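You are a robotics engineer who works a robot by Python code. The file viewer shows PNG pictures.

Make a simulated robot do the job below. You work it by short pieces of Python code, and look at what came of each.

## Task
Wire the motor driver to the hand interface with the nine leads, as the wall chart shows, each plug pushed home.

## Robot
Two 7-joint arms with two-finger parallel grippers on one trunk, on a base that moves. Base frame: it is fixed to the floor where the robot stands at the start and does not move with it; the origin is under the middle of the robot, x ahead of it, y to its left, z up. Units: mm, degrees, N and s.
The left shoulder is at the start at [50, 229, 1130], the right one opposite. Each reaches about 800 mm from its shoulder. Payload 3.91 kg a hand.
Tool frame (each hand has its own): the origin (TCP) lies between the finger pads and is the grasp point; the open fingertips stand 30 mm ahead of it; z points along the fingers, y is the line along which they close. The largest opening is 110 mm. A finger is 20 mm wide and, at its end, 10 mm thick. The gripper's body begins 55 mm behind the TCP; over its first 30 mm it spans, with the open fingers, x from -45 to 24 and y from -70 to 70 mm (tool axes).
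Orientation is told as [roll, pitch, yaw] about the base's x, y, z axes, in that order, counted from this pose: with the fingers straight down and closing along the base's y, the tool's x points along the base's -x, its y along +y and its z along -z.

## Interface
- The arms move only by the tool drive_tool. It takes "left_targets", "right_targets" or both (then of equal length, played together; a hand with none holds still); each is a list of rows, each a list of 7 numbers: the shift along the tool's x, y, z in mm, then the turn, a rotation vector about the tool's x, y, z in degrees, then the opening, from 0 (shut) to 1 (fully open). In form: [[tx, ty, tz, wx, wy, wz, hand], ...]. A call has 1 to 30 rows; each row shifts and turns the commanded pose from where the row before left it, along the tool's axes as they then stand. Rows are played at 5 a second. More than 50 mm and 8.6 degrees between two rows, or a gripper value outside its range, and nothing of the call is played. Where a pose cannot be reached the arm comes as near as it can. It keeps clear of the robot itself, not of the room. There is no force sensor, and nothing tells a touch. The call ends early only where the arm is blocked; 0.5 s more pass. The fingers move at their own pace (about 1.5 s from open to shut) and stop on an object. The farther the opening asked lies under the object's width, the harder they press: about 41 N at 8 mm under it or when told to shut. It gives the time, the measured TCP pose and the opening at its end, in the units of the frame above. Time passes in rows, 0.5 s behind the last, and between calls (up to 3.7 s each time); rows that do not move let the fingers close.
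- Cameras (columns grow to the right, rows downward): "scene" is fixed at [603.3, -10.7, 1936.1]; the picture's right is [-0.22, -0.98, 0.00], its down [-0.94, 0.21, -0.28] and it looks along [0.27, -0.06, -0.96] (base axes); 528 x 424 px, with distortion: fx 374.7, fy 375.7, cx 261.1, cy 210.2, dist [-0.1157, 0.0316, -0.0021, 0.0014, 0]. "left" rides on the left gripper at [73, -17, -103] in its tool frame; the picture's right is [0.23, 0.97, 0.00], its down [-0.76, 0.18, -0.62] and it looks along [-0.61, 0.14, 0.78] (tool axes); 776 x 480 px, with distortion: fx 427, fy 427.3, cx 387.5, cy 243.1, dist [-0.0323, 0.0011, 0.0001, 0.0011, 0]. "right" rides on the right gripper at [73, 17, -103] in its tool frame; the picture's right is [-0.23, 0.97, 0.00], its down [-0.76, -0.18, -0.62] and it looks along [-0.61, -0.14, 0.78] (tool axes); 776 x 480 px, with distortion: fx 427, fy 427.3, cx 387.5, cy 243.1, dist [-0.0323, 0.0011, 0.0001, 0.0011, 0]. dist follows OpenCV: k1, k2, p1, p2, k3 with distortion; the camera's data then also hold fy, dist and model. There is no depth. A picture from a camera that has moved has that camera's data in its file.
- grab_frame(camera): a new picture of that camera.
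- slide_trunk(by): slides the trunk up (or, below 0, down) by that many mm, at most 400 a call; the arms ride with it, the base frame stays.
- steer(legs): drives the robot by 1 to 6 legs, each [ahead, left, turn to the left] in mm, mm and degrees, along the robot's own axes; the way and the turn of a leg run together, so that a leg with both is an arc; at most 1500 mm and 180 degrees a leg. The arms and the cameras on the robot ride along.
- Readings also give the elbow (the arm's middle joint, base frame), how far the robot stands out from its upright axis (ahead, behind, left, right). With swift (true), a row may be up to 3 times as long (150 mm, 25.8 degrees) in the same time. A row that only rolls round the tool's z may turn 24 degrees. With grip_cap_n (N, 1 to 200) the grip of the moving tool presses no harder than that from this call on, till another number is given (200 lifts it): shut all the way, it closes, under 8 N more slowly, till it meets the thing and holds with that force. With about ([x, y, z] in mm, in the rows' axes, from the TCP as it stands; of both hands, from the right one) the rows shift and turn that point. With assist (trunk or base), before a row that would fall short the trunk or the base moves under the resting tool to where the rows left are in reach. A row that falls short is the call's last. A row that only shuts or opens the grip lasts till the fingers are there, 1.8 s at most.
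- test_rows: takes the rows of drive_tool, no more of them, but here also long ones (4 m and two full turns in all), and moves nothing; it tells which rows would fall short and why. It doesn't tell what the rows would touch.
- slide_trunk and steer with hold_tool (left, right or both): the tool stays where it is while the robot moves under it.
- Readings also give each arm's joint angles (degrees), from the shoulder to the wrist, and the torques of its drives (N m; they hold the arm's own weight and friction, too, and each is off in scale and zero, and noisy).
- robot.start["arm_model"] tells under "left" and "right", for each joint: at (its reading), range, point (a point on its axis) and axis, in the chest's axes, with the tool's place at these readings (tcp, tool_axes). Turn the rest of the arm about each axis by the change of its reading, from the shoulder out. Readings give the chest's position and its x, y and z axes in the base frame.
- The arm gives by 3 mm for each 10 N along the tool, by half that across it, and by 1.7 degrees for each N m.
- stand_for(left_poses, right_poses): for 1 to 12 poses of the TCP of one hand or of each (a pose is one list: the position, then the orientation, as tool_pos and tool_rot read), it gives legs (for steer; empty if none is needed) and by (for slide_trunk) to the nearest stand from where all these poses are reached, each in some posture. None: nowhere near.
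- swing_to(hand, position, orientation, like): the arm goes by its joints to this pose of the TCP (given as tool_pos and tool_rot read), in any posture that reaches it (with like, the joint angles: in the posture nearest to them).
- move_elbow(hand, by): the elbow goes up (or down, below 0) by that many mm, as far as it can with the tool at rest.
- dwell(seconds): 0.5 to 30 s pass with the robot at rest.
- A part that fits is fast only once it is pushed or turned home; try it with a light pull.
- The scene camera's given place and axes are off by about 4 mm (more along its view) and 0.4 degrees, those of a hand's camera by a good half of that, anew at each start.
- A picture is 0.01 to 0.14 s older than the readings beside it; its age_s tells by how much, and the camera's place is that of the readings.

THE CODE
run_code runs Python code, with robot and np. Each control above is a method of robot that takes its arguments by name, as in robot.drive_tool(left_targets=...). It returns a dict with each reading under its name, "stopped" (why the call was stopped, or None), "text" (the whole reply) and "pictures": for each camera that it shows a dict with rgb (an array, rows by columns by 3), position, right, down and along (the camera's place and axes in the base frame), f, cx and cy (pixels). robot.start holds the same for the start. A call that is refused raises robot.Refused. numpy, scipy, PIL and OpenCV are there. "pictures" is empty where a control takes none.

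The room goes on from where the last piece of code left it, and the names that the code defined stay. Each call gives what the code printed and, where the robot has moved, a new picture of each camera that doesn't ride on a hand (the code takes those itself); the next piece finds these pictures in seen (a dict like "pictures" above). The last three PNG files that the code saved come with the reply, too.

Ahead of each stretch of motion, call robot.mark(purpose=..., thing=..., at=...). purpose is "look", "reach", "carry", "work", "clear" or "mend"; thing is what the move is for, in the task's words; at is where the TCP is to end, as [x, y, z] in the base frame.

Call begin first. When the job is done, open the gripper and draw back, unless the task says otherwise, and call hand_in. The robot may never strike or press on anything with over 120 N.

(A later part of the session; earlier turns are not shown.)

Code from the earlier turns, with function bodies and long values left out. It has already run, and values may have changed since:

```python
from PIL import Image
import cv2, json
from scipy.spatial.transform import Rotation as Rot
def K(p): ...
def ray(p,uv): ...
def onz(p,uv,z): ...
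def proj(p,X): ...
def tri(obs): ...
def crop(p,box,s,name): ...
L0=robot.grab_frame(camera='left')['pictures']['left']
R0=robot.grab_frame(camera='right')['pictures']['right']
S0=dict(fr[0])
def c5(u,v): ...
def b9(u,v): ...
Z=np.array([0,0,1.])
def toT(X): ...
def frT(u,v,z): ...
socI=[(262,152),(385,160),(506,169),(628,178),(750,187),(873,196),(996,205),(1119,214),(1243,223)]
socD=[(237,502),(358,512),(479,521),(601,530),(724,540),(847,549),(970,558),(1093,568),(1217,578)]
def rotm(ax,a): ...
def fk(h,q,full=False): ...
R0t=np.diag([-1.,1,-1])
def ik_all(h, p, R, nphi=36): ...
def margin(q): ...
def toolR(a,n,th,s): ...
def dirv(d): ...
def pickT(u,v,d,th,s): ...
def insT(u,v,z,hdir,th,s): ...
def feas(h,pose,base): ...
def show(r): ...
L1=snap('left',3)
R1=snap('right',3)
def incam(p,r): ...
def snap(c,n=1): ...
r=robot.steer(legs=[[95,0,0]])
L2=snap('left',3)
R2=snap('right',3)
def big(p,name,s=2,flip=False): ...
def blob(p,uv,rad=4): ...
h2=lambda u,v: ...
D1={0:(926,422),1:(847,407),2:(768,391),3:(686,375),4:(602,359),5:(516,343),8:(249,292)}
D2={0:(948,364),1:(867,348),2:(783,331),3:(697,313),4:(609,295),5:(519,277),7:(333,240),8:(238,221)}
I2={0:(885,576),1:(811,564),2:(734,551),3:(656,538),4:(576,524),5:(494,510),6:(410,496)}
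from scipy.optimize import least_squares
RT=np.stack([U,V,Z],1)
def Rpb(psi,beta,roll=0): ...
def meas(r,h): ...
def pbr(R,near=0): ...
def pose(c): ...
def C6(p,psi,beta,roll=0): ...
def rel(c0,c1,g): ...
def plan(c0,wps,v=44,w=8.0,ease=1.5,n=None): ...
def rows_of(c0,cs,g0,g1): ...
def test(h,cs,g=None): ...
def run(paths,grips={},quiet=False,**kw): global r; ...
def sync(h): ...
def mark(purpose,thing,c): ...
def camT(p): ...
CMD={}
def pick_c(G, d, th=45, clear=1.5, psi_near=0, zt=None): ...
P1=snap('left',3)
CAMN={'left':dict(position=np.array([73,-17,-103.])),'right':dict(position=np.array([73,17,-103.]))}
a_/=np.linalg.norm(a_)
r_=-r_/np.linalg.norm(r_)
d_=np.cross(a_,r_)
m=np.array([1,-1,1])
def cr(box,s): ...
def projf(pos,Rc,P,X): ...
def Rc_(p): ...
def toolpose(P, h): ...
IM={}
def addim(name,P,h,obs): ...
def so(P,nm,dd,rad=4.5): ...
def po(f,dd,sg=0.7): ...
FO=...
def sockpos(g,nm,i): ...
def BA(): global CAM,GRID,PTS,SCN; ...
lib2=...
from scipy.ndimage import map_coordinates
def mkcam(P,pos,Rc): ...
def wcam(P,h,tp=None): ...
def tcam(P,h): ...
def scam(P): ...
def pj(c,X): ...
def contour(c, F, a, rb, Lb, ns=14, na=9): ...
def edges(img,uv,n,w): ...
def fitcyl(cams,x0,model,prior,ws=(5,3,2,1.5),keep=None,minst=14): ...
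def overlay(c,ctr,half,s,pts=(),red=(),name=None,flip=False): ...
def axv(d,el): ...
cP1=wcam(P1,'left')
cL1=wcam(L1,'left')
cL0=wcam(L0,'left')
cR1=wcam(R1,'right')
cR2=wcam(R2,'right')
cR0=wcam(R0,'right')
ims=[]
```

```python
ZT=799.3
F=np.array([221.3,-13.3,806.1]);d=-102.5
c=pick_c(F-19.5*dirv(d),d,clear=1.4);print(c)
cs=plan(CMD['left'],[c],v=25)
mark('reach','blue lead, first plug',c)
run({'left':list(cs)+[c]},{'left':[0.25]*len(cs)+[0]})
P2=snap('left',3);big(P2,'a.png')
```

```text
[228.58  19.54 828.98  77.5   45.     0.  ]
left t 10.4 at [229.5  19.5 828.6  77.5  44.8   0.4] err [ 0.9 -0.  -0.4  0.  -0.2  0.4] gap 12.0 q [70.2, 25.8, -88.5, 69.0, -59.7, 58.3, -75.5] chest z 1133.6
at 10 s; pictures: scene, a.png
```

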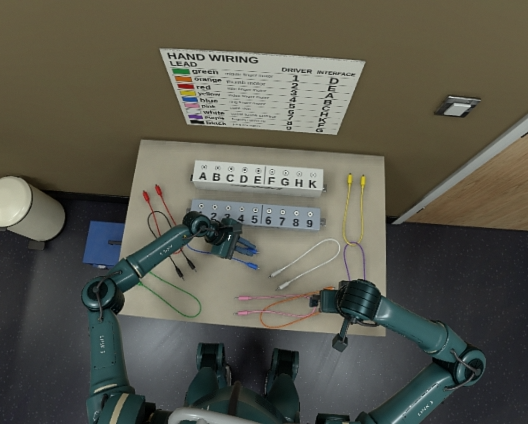

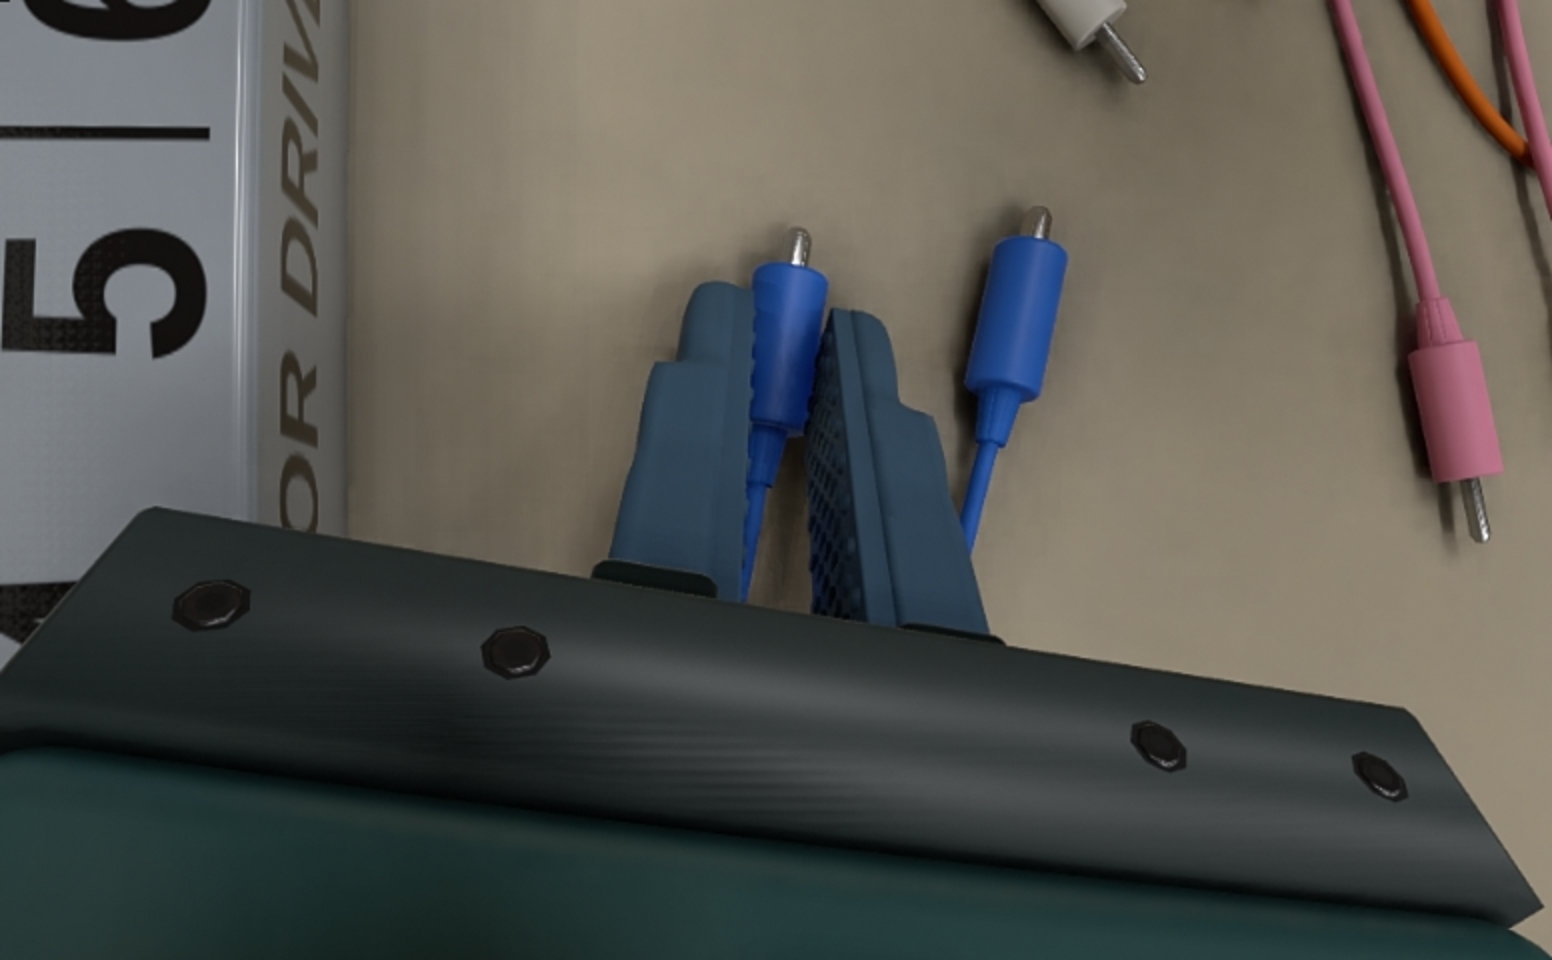

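```python
crop(P2,(340,100,460,260),8,'a.png')
tp=toolpose(P2,'left');print(tp[0],pbr(tp[1]))
p_,R_=tp;Ft=R_.T@(F-p_);at=R_.T@dirv(d);print(Ft,at)
def hmodel(rb,Lb):
    return lambda x:(x[:3],np.array([np.sin(np.radians(x[3])),np.sin(np.radians(x[4])),np.cos(np.radians(x[3]))])/np.hypot(1,np.sin(np.radians(x[4]))),rb,Lb)
def fmask(gap):
    def keep(c,X,kd):
        ok=np.ones(len(X),bool);o=c['position']
        for sy in(-1,1):
            for y in (gap/2-.2,gap/2+4):
                t=(sy*y-o[1])/(X[:,1]-o[1]);Q=o+t[:,None]*(X-o)
                ok&=~((np.abs(Q[:,0])<11.2)&(Q[:,2]<31.2)&(t<1.09)&(t>0))
        return ok
    return keep
ct=tcam(P2,'left');md=hmodel(6.8,27.7)
for pr in (lambda x:[(x[3]-45)/2],lambda x:[(x[3]-45)/2,x[1]/.1,x[4]/.3]):
    x,info,E=fitcyl([ct],np.r_[Ft,45,0],md,pr,keep=fmask(12),ws=(4,3,2,1.5));print(x,info,'world F',p_+R_@x[:3])
overlay(ct,pj(ct,x[:3]-10*md(x)[1])[0],(60,80),7,contour(ct,*md(x))[0],E[0][0][E[0][2]],'b.png')
cw=wcam(P2,'left')
for cams in([cw],[cw,cR2,cL0]):
  x2,info,E=fitcyl(cams,np.r_[PTS['b2']-9*dirv(-106),-106,0],lambda x:(x[:3],axv(x[3],x[4]),6.8,27.7),lambda x:x[4]/3);print(x2,info)
```

```text
[229.05  20.09 828.42] [77.48 44.8   0.33]
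[ 8.6   0.09 39.99] [ 0.71 -0.    0.7 ]
[ 8.39  0.02 39.89 40.44  0.21] {'n': 16, 'med': 0.05, 'out': 3} world F [221.42 -13.1  806.02]
[ 8.4   0.   39.89 40.55  0.02] {'n': 16, 'med': 0.06, 'out': 3} world F [221.44 -13.11 806.03]
[ 175.37  -17.04  807.44 -111.36   -9.06] {'n': 44, 'med': 0.09, 'out': 0}
[ 175.01  -18.18  806.85 -107.57    0.1 ] {'n': 132, 'med': 0.41, 'out': 16}
at 10 s; pictures: a.png, b.png
```

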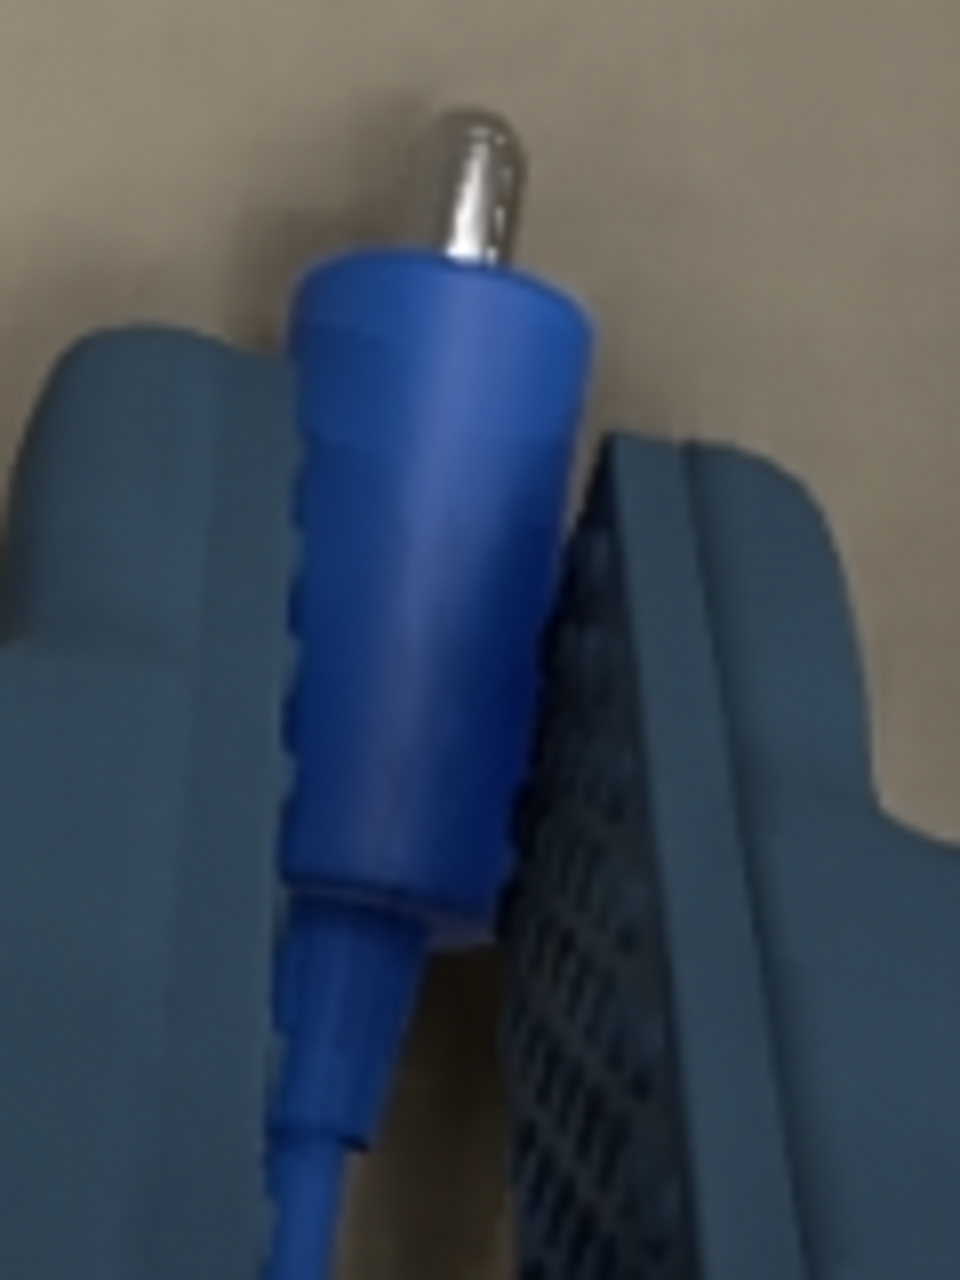

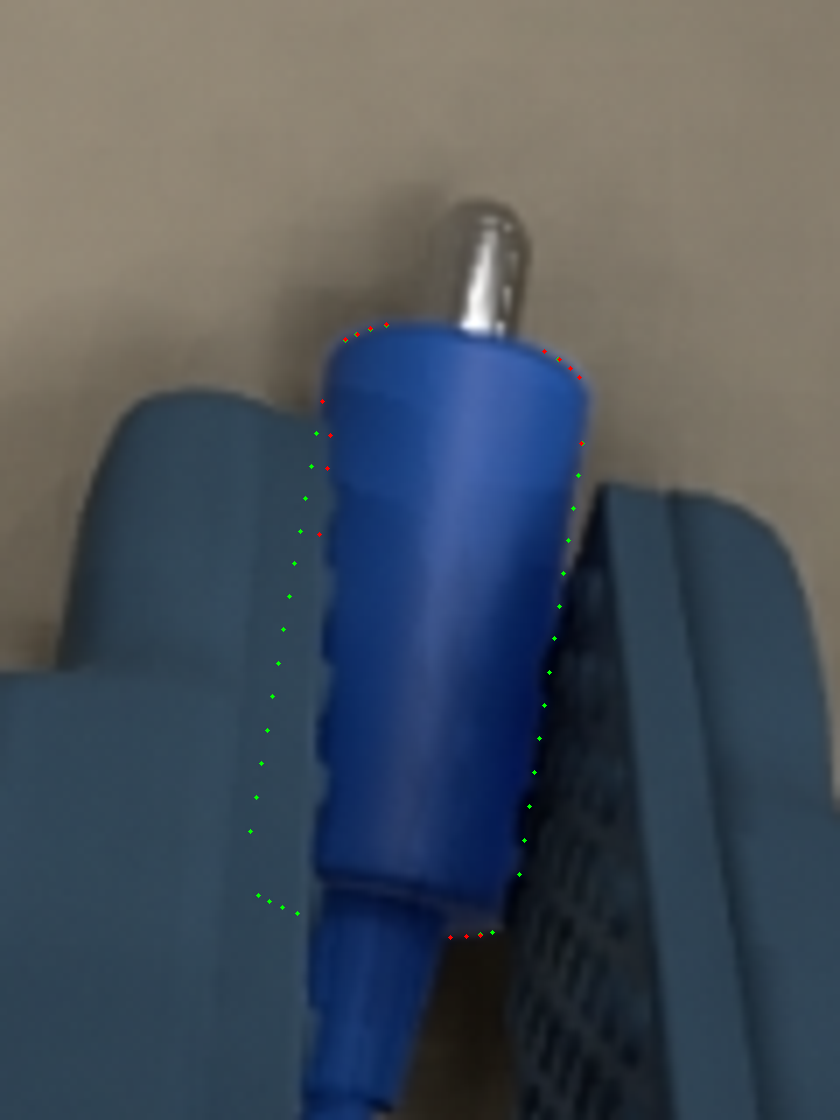

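```python
def ins_c(nm,i,hdir,H,up,th=45,psi_near=0):
    # H: front-face centre in the tool; up: height of the front face over the box top
    psi=(hdir-180-psi_near+180)%360-180+psi_near;R=Rpb(psi,-th)
    return C6(sockpos(GRID,nm,i)+[0,0,up]-R@H,psi,-th)
H=np.array([8.45,0,39.9])
hov=ins_c('I',2,145,H,9+10);print(hov)
c0=CMD['left']
w1=c0+[0,0,45,-4,-4,0];w2=C6([330,70,985],25,0);w3=hov+[-12,4,28,4,4,0]
cs=plan(c0,[w1,w2,w3,hov]);print(cs.round(0));t=test('left',cs)
if 'every row' in t['text']:
    mark('carry','blue lead to interface C',hov)
    run({'left':cs});P3=snap('left',3);big(P3,'a.png',flip=True);Q=snap('right',2);big(Q,'b.png',flip=True)
    S=snap('scene',3);crop(S,(100,110,400,345),5,'c.png')
```

```text
[441.72  95.1  928.49 -35.   -45.     0.  ]
[[229.  20. 848.  76.  44.   0.]
 [229.  20. 885.  71.  39.   0.]
 [236.  24. 910.  66.  34.   0.]
 [247.  30. 930.  60.  29.   0.]
 [260.  37. 947.  54.  23.   0.]
 [275.  45. 961.  48.  18.   0.]
 [291.  52. 971.  42.  13.   0.]
 [306.  60. 979.  36.   9.   0.]
 [320.  66. 984.  30.   4.   0.]
 [333.  71. 985.  23.  -1.   0.]
 [344.  76. 985.  17.  -6.   0.]
 [355.  80. 984.  11. -10.   0.]
 [365.  84. 982.   4. -15.   0.]
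 [375.  89. 980.  -2. -19.   0.]
 [386.  92. 977.  -8. -24.   0.]
 [396.  95. 973. -15. -28.   0.]
 [408.  98. 968. -21. -33.   0.]
 [421.  99. 961. -27. -38.   0.]
 [435.  98. 946. -33. -43.   0.]
 [442.  95. 928. -35. -45.   0.]]
test left 20 left hand would fall short: row 19, 20 (row 19: joint 7 at its end (1 is at the shoulder); short by 11.0 mm and 4.0 degrees; another posture of the arm reaches the last pose; with assist the robot looks for a place from which the rows are in reach)
at 10 s; pictures: scene
```

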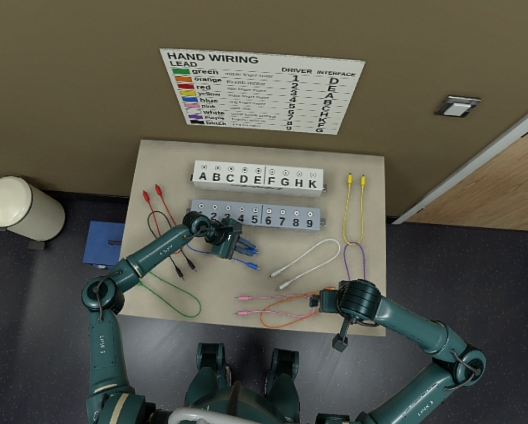

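```python
def chest():
    A=RT.T@np.array(r['chest axes']).T;return toT(r['chest position']),A
def iks(h,c,nphi=36,base=None):
    p,R=pose(c)
    if base is None: cp,A=chest()
    else: cp,A=np.array(base[:3],float),rotm(Z,np.radians(base[3]))
    q,el=ik_all(h,A.T@(p-cp),A.T@R,nphi);return q,el@A.T+cp
print(toT(r['left_elbow']))
for hd_ in (145,165,180):
    q,el=iks('left',ins_c('I',2,hd_,H,19),18);print(hd_);print(np.c_[q,el].round(0))
```

```text
[  40.06  341.15 1034.5 ]
145
[[  59.   -6.    1.   49.   19.  -69.  -32.   41.  194.  990.]
 [  60.    2.  -18.   49.   34.  -65.  -23.   45.  232.  994.]
 [  63.    9.  -36.   49.   49.  -60.  -16.   51.  265. 1011.]
 [  70.   15.  -56.   49.   64.  -52.  -11.   56.  291. 1038.]
 [  77.   18.  -76.   49.   80.  -44.   -7.   62.  305. 1072.]
 [  86.   19.  -97.   49.   98.  -36.   -7.   67.  307. 1110.]
 [  94.   16. -118.   49.  120.  -28.  -12.   71.  296. 1146.]
 [ 101.   11. -138.   49.  151.  -22.  -26.   72.  273. 1176.]
 [  64.  -21.   39.   49.  -11.  -70.  -49.   38.  126. 1019.]
 [  60.  -14.   19.   49.    4.  -71.  -40.   38.  157.  998.]
 [  59.   -6.    1.   49. -161.   69.  148.   41.  194.  990.]
 [  60.    2.  -18.   49. -146.   65.  157.   45.  232.  994.]
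 [  63.    9.  -36.   49. -131.   60.  164.   51.  265. 1011.]
 [  70.   15.  -56.   49. -116.   52.  169.   56.  291. 1038.]
 [  94.   16. -118.   49.  -60.   28.  168.   71.  296. 1146.]
 [ 101.   11. -138.   49.  -29.   22.  154.   72.  273. 1176.]]
165
[[  54.  -12.   -0.   57.   -1.  -67.   -8.   25.  163.  972.]
 [  56.   -3.  -18.   57.   12.  -66.    3.   34.  206.  975.]
 [  60.    6.  -36.   57.   25.  -63.   13.   43.  245.  992.]
 [  66.   12.  -54.   57.   38.  -58.   22.   53.  276. 1022.]
 [  75.   16.  -74.   57.   50.  -51.   31.   62.  295. 1061.]
 [  85.   17.  -95.   57.   63.  -43.   38.   69.  299. 1105.]
 [  94.   15. -115.   57.   76.  -34.   43.   72.  288. 1147.]
 [ 102.   10. -134.   57.   92.  -24.   45.   72.  263. 1184.]
 [  56.  -21.   18.   57.  -15.  -65.  -18.   18.  121.  985.]
 [  60.    6.  -36.   57. -155.   63. -167.   43.  245.  992.]
 [  66.   12.  -54.   57. -142.   58. -158.   53.  276. 1022.]
 [  75.   16.  -74.   57. -130.   51. -149.   62.  295. 1061.]
 [  85.   17.  -95.   57. -117.   43. -142.   69.  299. 1105.]
 [  94.   15. -115.   57. -104.   34. -137.   72.  288. 1147.]
 [ 102.   10. -134.   57.  -88.   24. -135.   72.  263. 1184.]]
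180
[[  54.  -17.    0.   55.  -18.  -66.   11.   21.  138.  977.]
 [  56.   -8.  -17.   55.   -4.  -68.   21.   32.  179.  978.]
 [  60.    0.  -35.   55.    9.  -67.   31.   44.  217.  992.]
 [  66.    7.  -53.   55.   23.  -65.   41.   56.  248. 1020.]
 [  74.   11.  -73.   55.   37.  -60.   50.   66.  267. 1056.]
 [  84.   12.  -92.   55.   50.  -54.   58.   73.  272. 1098.]
 [  93.   10. -112.   55.   63.  -46.   65.   76.  264. 1140.]
 [ 100.    6. -131.   55.   77.  -37.   69.   75.  242. 1176.]
 [  54.  -17.    0.   55.  162.   66. -169.   21.  138.  977.]
 [  66.    7.  -53.   55. -157.   65. -139.   56.  248. 1020.]
 [  74.   11.  -73.   55. -143.   60. -130.   66.  267. 1056.]
 [  84.   12.  -92.   55. -130.   54. -122.   73.  272. 1098.]
 [  93.   10. -112.   55. -117.   46. -115.   76.  264. 1140.]
 [ 100.    6. -131.   55. -103.   37. -111.   75.  242. 1176.]]
at 10 s; pictures: none, as the robot has not moved
```

```python
hov=ins_c('I',2,170,H,9+10);print(hov)
w1=c0+[0,0,45,-4,-4,0];w2=C6([330,60,985],36,0);w3=hov+[-12,2,28,4,4,0]
cs=plan(c0,[w1,w2,w3,hov]);t=test('left',cs)
if 'every row' in t['text']:
    mark('carry','blue lead to interface C',hov)
    run({'left':cs});P3=snap('left',3);big(P3,'a.png',flip=True);Q=snap('right',2);big(Q,'b.png',flip=True)
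    S=snap('scene',3);crop(S,(100,110,400,345),5,'c.png')
```

```text
[438.04  86.2  928.49 -10.   -45.     0.  ]
test left 18 every row is in reach
left t 14.5 at [438.3  84.5 930.1 -10.  -45.1  -0.3] err [ 0.3 -1.7  1.6  0.  -0.1 -0.3] gap 12.1 q [93.4, 14.3, -111.8, 57.3, -110.2, 38.9, -128.9] chest z 1128.1
at 15 s; pictures: scene, a.png, b.png, c.png
```

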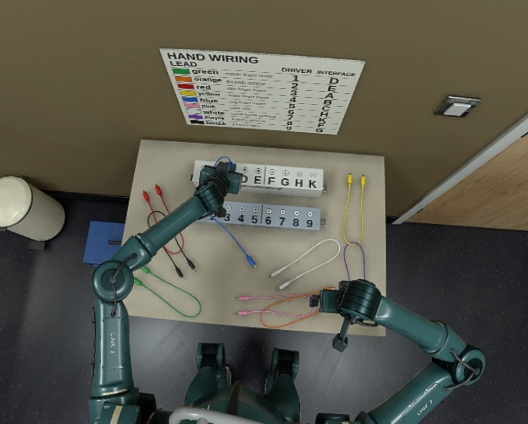

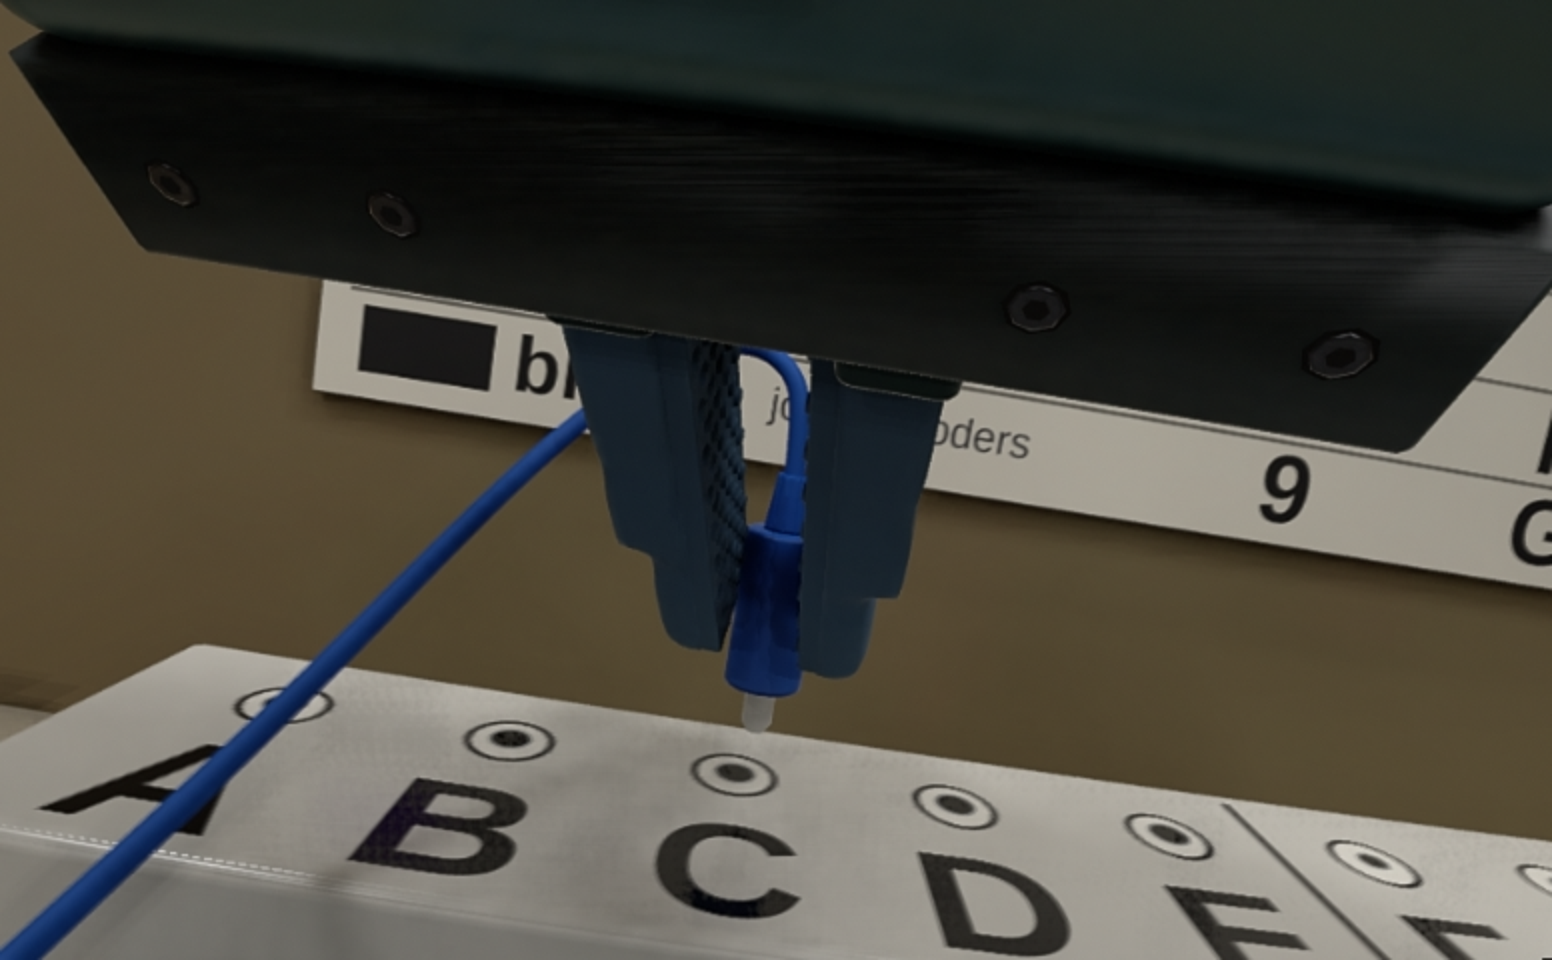

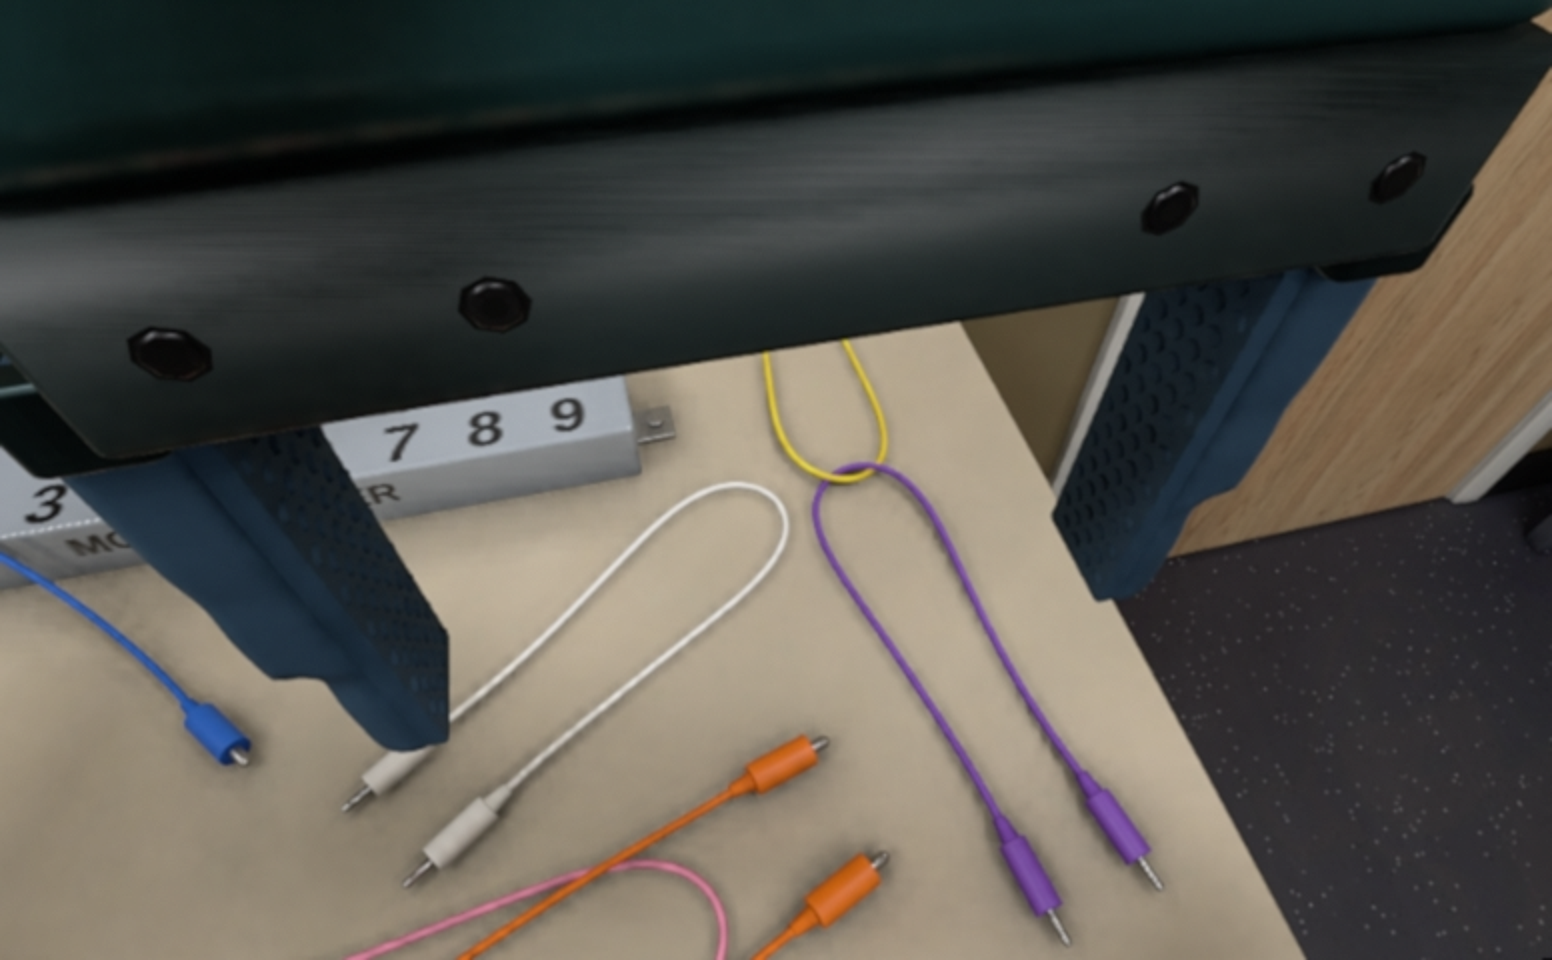

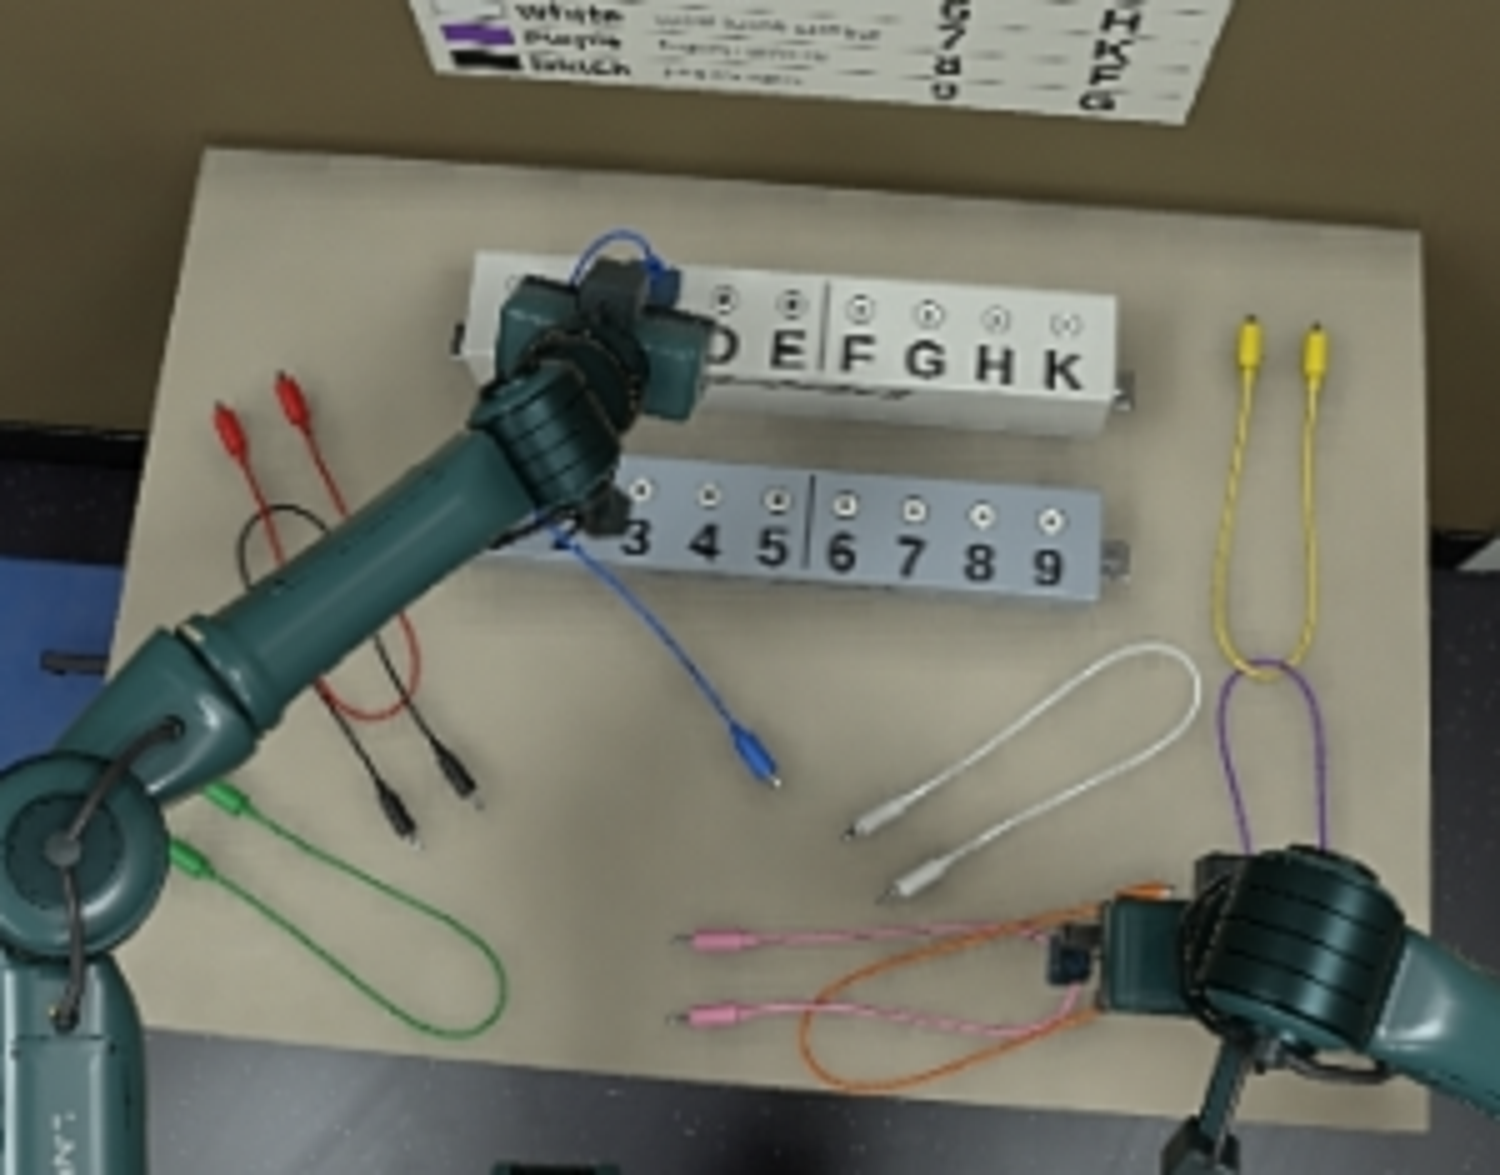

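```python
lib3=r'''
def ringpts(c,S,rad=7.6,w=2.5,N=40):
    ph=np.linspace(0,2*np.pi,N,endpoint=False);o=np.stack([np.cos(ph),np.sin(ph),0*ph],1);T=np.stack([-np.sin(ph),np.cos(ph),0*ph],1)
    uv=pj(c,S+rad*o);t=pj(c,S+rad*o+.1*T)-uv;n=np.stack([t[:,1],-t[:,0]],1);n/=np.linalg.norm(n,axis=1)[:,None]
    s=np.arange(-w-1.5,w+1.51,.25);pp=uv[:,None]+s[None,:,None]*n[:,None];g=map_coordinates(c['rgb'].astype(float).mean(2),[pp[...,1],pp[...,0]],order=1,mode='nearest')
    rd=(np.minimum(g[:,:-12],g[:,12:])-g[:,6:-6]);sg=s[6:-6];j=(g[:,6:-6]-(g[:,:-12]+g[:,12:])/2).argmin(1);off=[];st=[]
    for i in range(N):
        k=j[i];lo,hi=max(0,k),min(len(s),k+13);ww=np.clip((min(g[i,k],g[i,k+12])+g[i,k+6])/2-g[i,lo:hi],0,None)
        off.append((ww*s[lo:hi]).sum()/ww.sum() if ww.sum()>0 else 0);st.append(rd[i,k]/(g[i,k+6]+20))
    return uv+np.array(off)[:,None]*n,n,np.array(st)>.08,o
def ringfit(c,S,ws=(4,2.5,1.5),rad=7.6,free=False):
    # image position of a socket ring's centre
    S=np.array(S,float);x=np.array([S[0],S[1],rad])
    for w in ws:
        e,n,ok,o=ringpts(c,np.r_[x[:2],S[2]],x[2],w)
        f=lambda x:np.r_[((pj(c,np.r_[x[:2],S[2]]+x[2]*o)-e)*n).sum(1)*ok/.3,(x[2]-rad)*(0.1 if free else 8)]
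        s=least_squares(f,x,loss='cauchy');x=s.x
    good=ok&(np.abs(s.fun[:-1])<2.5)
    return pj(c,np.r_[x[:2],S[2]])[0],x,int(good.sum()),e[good]
'''
exec(lib3)
cw=wcam(P3,'left')
f2=lambda u,v:h2(1551-u,959-v)
obs=[];E=[]
for i,uv in {1:(510,741),2:(734,775),3:(955,807),4:(1168,836),5:(1374,864)}.items():
    S_=onz(cw,f2(*uv),GRID[7]);q,x,ng,e=ringfit(cw,S_,free=True);print(i,q,x,ng,sockpos(GRID,'I',i));obs.append((('I',i),q,.2));E+=list(e)
overlay(cw,(400,110),(130,60),6,[o[1] for o in obs],E,'a.png',flip=True)
ct=tcam(P3,'left')
x,info,E=fitcyl([ct],np.r_[H,45,0],md,lambda x:[(x[3]-45)/2],keep=fmask(12),ws=(4,3,2,1.5));print(x,info)
overlay(ct,pj(ct,x[:3]-10*md(x)[1])[0],(60,80),7,contour(ct,*md(x))[0],E[0][0][E[0][2]],'b.png')
c1=wcam(P1,'left')
for i in(4,5):print(ringfit(c1,sockpos(GRID,'D',i),free=True)[:3],[o[1] for o in IM['P1']['obs'] if o[0]==('D',i)])
crop(P1,(30,55,100,215),7,'c.png')
```

```text
1 [520.37 109.3 ] [461.31 124.39   7.53] 40 [460.13 124.21 875.3 ]
2 [408.37  92.38] [461.25  82.51   7.54] 40 [459.94  82.34 875.3 ]
3 [298.    76.34] [461.14  40.45   7.48] 40 [459.75  40.48 875.3 ]
4 [191.23  61.54] [461.08  -1.57   7.48] 40 [459.57  -1.39 875.3 ]
5 [88.83 47.97] [461.03 -43.73   7.54] 40 [459.38 -43.26 875.3 ]
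[ 8.46 -0.24 39.84 41.79 -0.33] {'n': 15, 'med': 0.06, 'out': 1}
(array([ 58.4 , 183.59]), array([344.45,  -0.95,   7.45]), 40) [array([ 58.01, 183.42])]
(array([67.24, 77.12]), array([344.31, -42.75,   7.51]), 40) [array([66.76, 77.02])]
at 15 s; pictures: a.png, b.png, c.png
```

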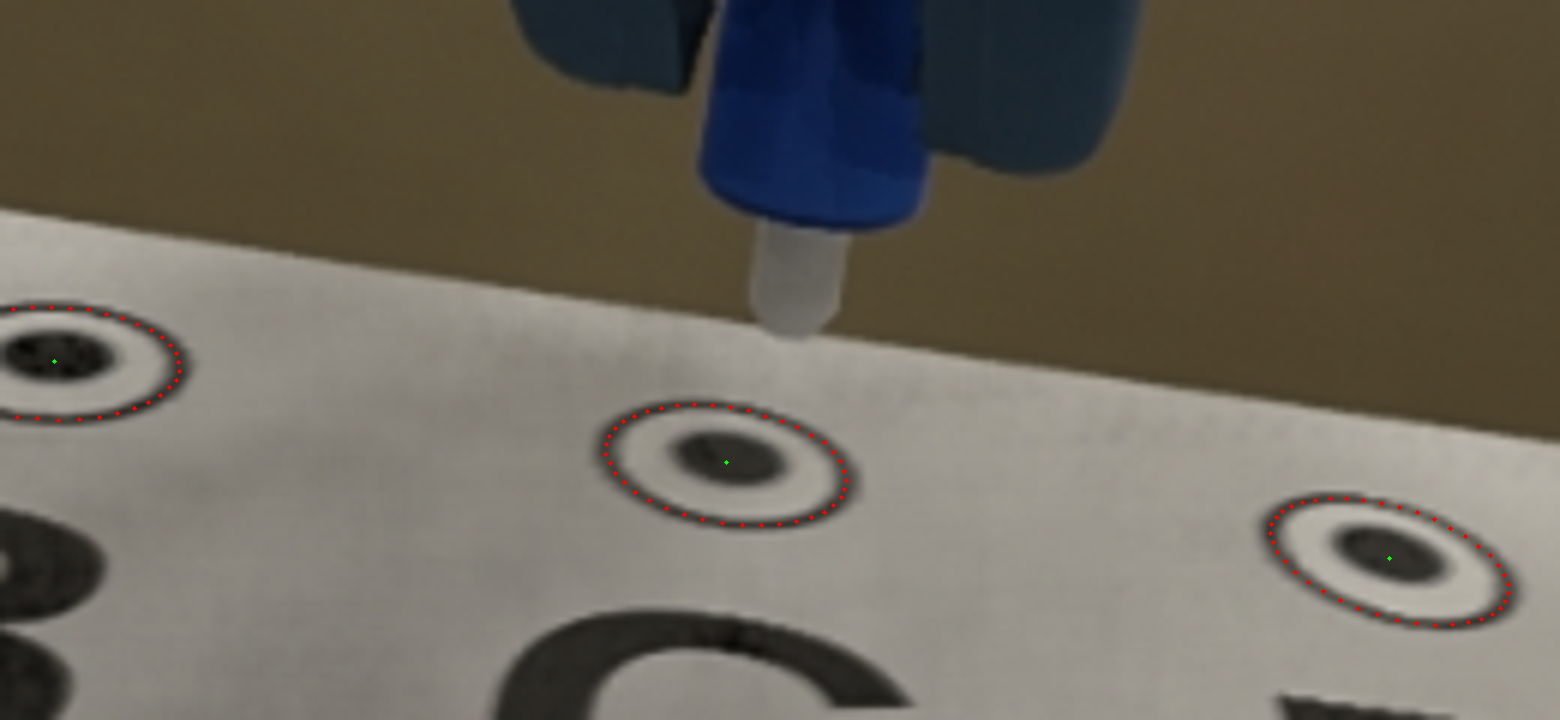

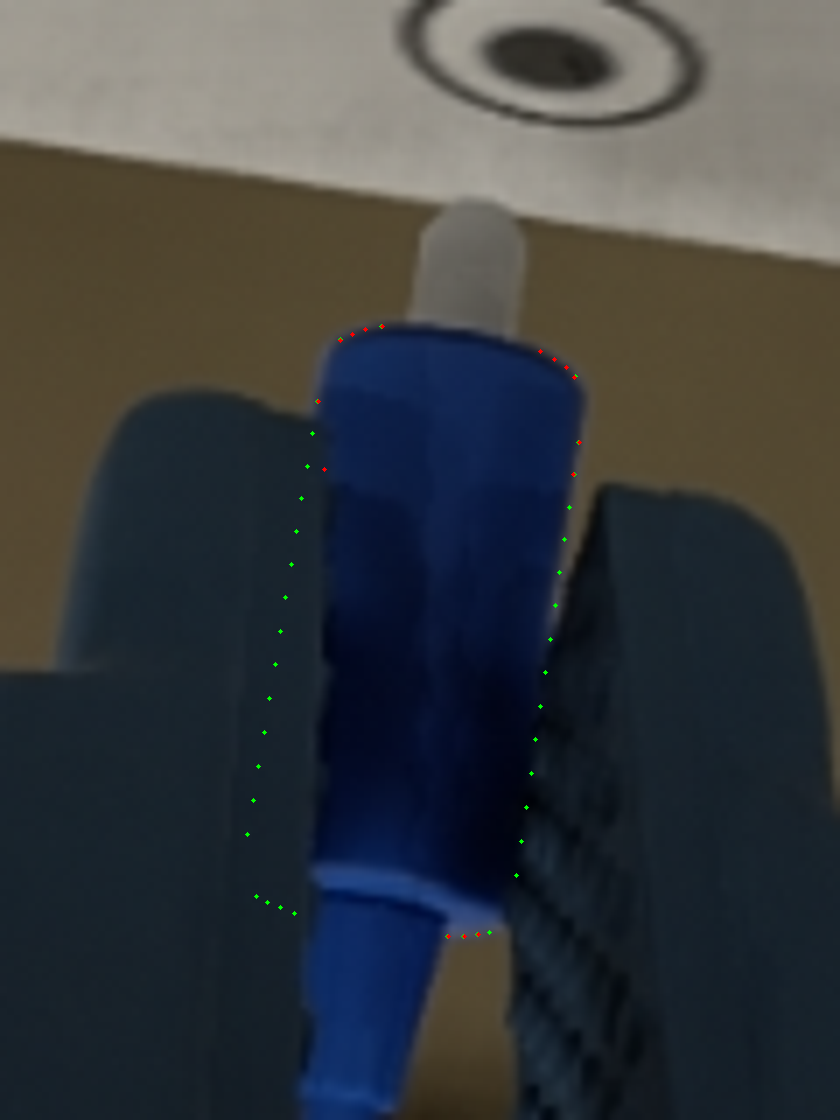

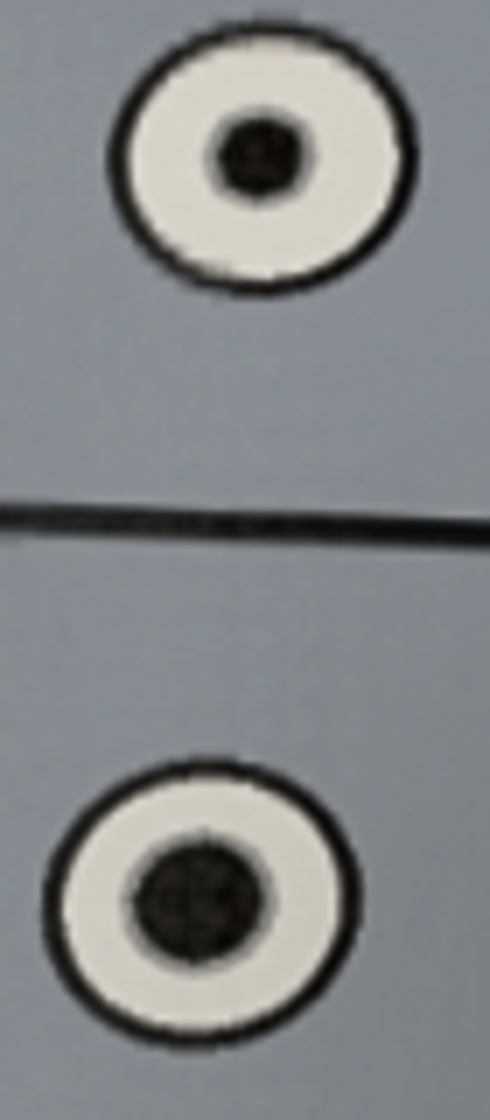

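```python
IM['P1']['obs']=[o for o in IM['P1']['obs'] if isinstance(o[0],str)]+[(('D',i),ringfit(c1,sockpos(GRID,'D',i))[0],.2) for i in(4,5)]
addim('P3',P3,'left',obs)
addim('P2',P2,'left',po(h2,dict(w1=(1143,82),p1=(1484,543))))
BA()
lib4=r'''
def locate(P,h,socks,verbose=True):
    # tool pose in the table frame, from the socket rings seen in P
    tp=toolpose(P,h);c=wcam(P,h,tp);ob=[];E=[]
    for nm,i in socks:
        S_=sockpos(GRID,nm,i);q=pj(c,S_)[0]
        if not(8<q[0]<768 and 6<q[1]<300): continue
        q,x,ng,e=ringfit(c,S_,ws=(6,3,1.5))
        if ng>=20: ob.append(((nm,i),q,.15*(40/ng)**2));E+=list(e)
    X=np.array([sockpos(GRID,*o[0]) for o in ob]);uv=np.array([o[1] for o in ob]);sg=np.array([o[2] for o in ob])[:,None]
    def tpx(x): return tp[0]+x[:3],Rot.from_rotvec(np.radians(x[3:])).as_matrix()@tp[1]
    s=least_squares(lambda x:np.r_[((pj(wcam(P,h,tpx(x)),X)-uv)/sg).ravel(),x/[.6,.6,.6,.1,.1,.1]],np.zeros(6),loss='soft_l1',f_scale=2)
    sd=np.sqrt(np.diag(np.linalg.inv(s.jac.T@s.jac)))
    if verbose: print('rings',[(o[0],round(o[2],2)) for o in ob],'corr',s.x,'sd',sd[:3],'res',np.abs(pj(wcam(P,h,tpx(s.x)),X)-uv).max().round(2))
    return tpx(s.x),ob,E
def inhand(P,h,H0,th,kind,gap=None,name=None,sth=1.):
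    rb,Lb,Lp=DIM[kind];ct=tcam(P,h);md=hmodel(rb,Lb);gap=gap or P['r'][h+'_finger_gap']
    a0=np.array([np.sin(np.radians(th)),0,np.cos(np.radians(th))]);n0=np.array([a0[2],0,-a0[0]])
    x,info,E=fitcyl([ct],np.r_[H0,th,0],md,lambda x:[(x[3]-th)/sth,x[1]/.5,x[4]/1.5,((x[:3]-H0)@n0)/1.],keep=fmask(gap),ws=(5,3,2,1.5))
    tip=x[:3]+Lp*md(x)[1]
    im=overlay(ct,pj(ct,x[:3]-8*md(x)[1])[0],(55,75),6,list(contour(ct,*md(x))[0])+list(pj(ct,tip)),E[0][0][E[0][2]],name,flip=True)
    print('in hand',x,info);return x,im
'''
exec(lib4)
DIM={'m':(6.8,27.7,9),'s':(6.0,27.7,14)}
tp,ob,E=locate(P3,'left',[('I',i) for i in range(9)])
x,im=inhand(P3,'left',H,45,'m',name='a.png')
tip=tp[0]+tp[1]@(x[:3]+9*md(x)[1]);print(tip-sockpos(GRID,'I',2),tp[1]@md(x)[1],tp[0]-CMD['left'][:3])
```

```text
L0 rms 0.32 max 0.99 pose [ 0.17  0.59  0.08  0.06 -0.02  0.  ]
R0 rms 0.29 max 0.52 pose [ 0.16  0.14  0.17  0.01 -0.02  0.  ]
L1 rms 0.17 max 0.67 pose [-0.36  0.26 -0.07  0.02  0.03  0.01]
L2 rms 0.07 max 0.27 pose [ 0.2  -0.28 -0.15 -0.05 -0.01  0.02]
R1 rms 0.27 max 0.51 pose [ 0.04 -0.07  0.02 -0.01 -0.    0.01]
R2 rms 0.21 max 0.46 pose [-0.42 -0.28 -0.07 -0.02  0.03  0.01]
P1 rms 0.18 max 0.44 pose [ 0.31  0.1   0.38  0.   -0.01  0.01]
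S0 rms 0.06 max 0.16 pose [-0.61 -0.61  5.24  0.   -0.01 -0.24]
P3 rms 0.05 max 0.11 pose [-0.4  -0.11 -0.07  0.04  0.01 -0.02]
P2 rms 0.16 max 0.23 pose [ 0.27 -0.27 -0.33 -0.   -0.01  0.01]
cam [ 0.18 -0.86 -1.34 -0.1  -0.03  0.09 -2.17 -0.07  0.69 -0.08 -0.07  0.01] 
 sd [0.3  0.21 0.45 0.09 0.07 0.05 0.4  0.33 0.5  0.12 0.11 0.08]
grid [345.12  -0.88  -0.23 840.35 459.82  -1.33  -0.26 875.52  41.89] sd [0.53 0.34 0.08 0.74 0.64 0.4  0.1  0.6  0.09]
finger [ 1.06  9.65 29.93]
{'b1': array([219.79, -21.84, 807.92]), 'b2': array([172.26, -26.69, 807.73]), 'o1': array([ 129.69, -258.2 ,  806.08]), 'o2': array([  78.77, -268.91,  805.49]), 'p1': array([ 78.65,  42.33, 805.97]), 'p2': array([ 32.04,  40.62, 805.19]), 'u1': array([  31.06, -324.77,  805.44]), 'u2': array([  39.71, -368.98,  805.9 ]), 'w1': array([146.67, -54.53, 805.85]), 'w2': array([110.56, -80.05, 805.8 ])} [0.53 0.45 0.74]
rings [(('I', 0), 0.29), (('I', 1), 0.15), (('I', 2), 0.15), (('I', 3), 0.15), (('I', 4), 0.15), (('I', 5), 0.15)] corr [-0.44 -0.14 -0.04  0.06  0.01  0.  ] sd [0.12 0.07 0.06] res 0.11
in hand [ 5.95  0.95 46.61 45.38  1.23] {'n': 18, 'med': 0.12, 'out': 4}
[ 5.35 -1.94  7.3 ] [-0.    0.02 -1.  ] [-0.94 -1.64  0.48]
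at 15 s; pictures: a.png
```

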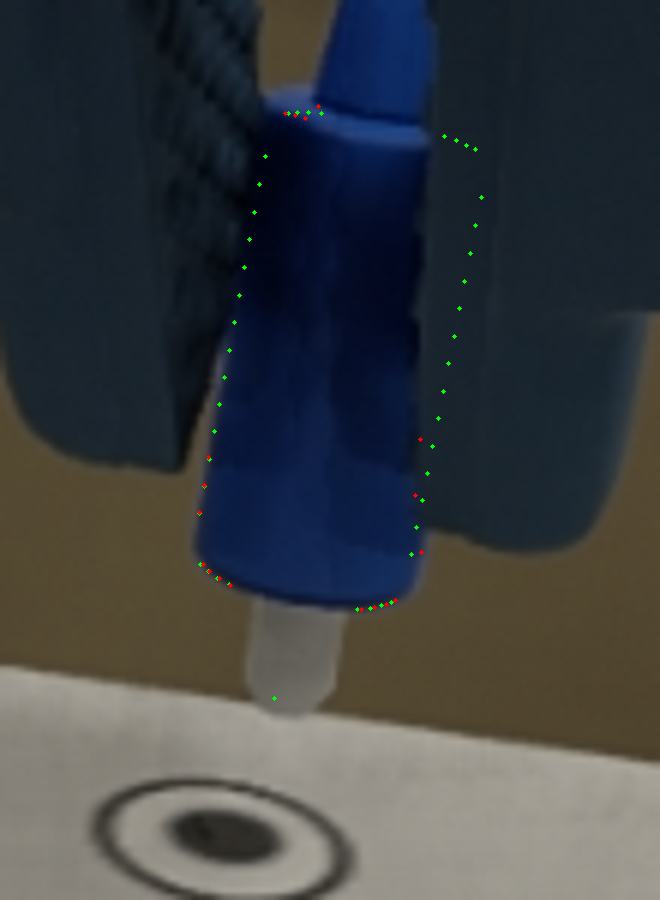

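```python
lib5=r'''
def pincontour(c,F,a,rp,Lp):
    w=c['position']-F;wp=w-(w@a)*a;e1=wp/np.linalg.norm(wp);e2=np.cross(a,e1);X=[];T=[]
    for sg in(1,-1):
        for s in np.linspace(3.5,Lp-rp-.5,5): X.append(F+sg*rp*e2+a*s);T.append(a)
    C=F+a*(Lp-rp);v=c['position']-C;v/=np.linalg.norm(v);e3=np.cross(e2,v);e3*=np.sign(e3@a)
    for ph in np.radians([-40,-20,0,20,40]): X.append(C+rp*(np.cos(ph)*e3+np.sin(ph)*e2));T.append(-np.sin(ph)*e3+np.cos(ph)*e2)
    X=np.array(X);uv=pj(c,X);t=pj(c,X+.1*np.array(T))-uv;n=np.stack([t[:,1],-t[:,0]],1);n/=np.linalg.norm(n,axis=1)[:,None]
    n*=np.sign(((uv-pj(c,F+a*Lp/2))*n).sum(1))[:,None]
    return uv,n,X
def inhand(P,h,H0,th,kind,gap=None,name=None,ws=(5,3,2,1.5),free=False,rear=True):
    rb,Lb,Lp,rp=DIM[kind];ct=tcam(P,h);md=hmodel(rb,Lb);gap=gap or P['r'][h+'_finger_gap'];keep=fmask(gap)
    a0=np.array([np.sin(np.radians(th)),0,np.cos(np.radians(th))]);n0=np.array([a0[2],0,-a0[0]])
    def full(z): return np.r_[H0*[1,0,1]+z[0]*a0+[0,z[1],0]+(z[3]*n0 if len(z)>3 else 0),th,z[2]]
    def con(z):
        F_,a_,_,_=md(full(z));u1,n1,kd,X=contour(ct,F_,a_,rb,Lb,ns=28);u2,n2,X2=pincontour(ct,F_,a_,rp,Lp)
        return np.r_[u1,u2],np.r_[n1,n2],np.r_[kd,np.full(len(u2),2)],np.r_[X,X2]
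    z=np.zeros(3);out=[]
    for it,w in enumerate(list(ws)+[1.5,1.5]):
        if it==len(ws): z3=z.copy();e3=(e,ok);z=np.r_[z,0]
        uv,n,kd,X=con(z);e,st=edges(ct['rgb'],uv,n,w);ok=(st>9)&keep(ct,X,kd)
        if it<len(ws) or not rear: ok&=kd!=-1
        wt=np.where(kd==2,.5,1)*ok
        def f(z):
            d=((con(z)[0]-e)*n).sum(1)*wt/.3;fs=max(1,w-.5);d=np.sign(d)*fs*np.sqrt(np.log1p((d/fs)**2))
            return np.r_[d,z[1]/.7,z[2]/1.5,z[3:]/3]
        z=least_squares(f,z).x
    zz=z if free else z3;x=full(zz);rs=((con(z3)[0]-e3[0])*con(z3)[1]).sum(1)[e3[1]]
    im=overlay(ct,pj(ct,x[:3]-5*md(x)[1])[0],(50,72),6,con(zz)[0],e[ok],name,flip=True)
    print('in hand',x,'shift',z3,'free depth',z,'n',len(rs),'med',np.median(np.abs(rs)).round(2));return x,im
'''
exec(lib5)
DIM={'m':(6.8,27.7,9,2.75),'s':(6.0,27.7,14,1.75)}
a45=np.array([.7071,0,.7071]);n45=np.array([.7071,0,-.7071]);H=34.0*a45-21.8*n45;print(H)
x,im1=inhand(P2,'left',H,45,'m')
x,im=inhand(P3,'left',H,45,'m');Image.fromarray(np.hstack([im1,im])).save('a.png')
tip=tp[0]+tp[1]@(x[:3]+9*md(x)[1]);print(tip-sockpos(GRID,'I',2),tp[1]@md(x)[1],tp[0]-CMD['left'][:3])
```

```text
[ 8.63  0.   39.46]
in hand [ 8.85 -0.07 39.68 45.   -1.15] shift [ 0.31 -0.07 -1.15] free depth [-0.08 -0.2  -1.14  0.9 ] n 31 med 0.36
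in hand [ 8.83 -0.29 39.66 45.   -0.85] shift [ 0.28 -0.29 -0.85] free depth [-0.03 -0.38 -0.79  0.73] n 32 med 0.18
[-1.71 -2.25 10.18] [-0.   -0.02 -1.  ] [-0.94 -1.64  0.48]
at 15 s; pictures: a.png
```

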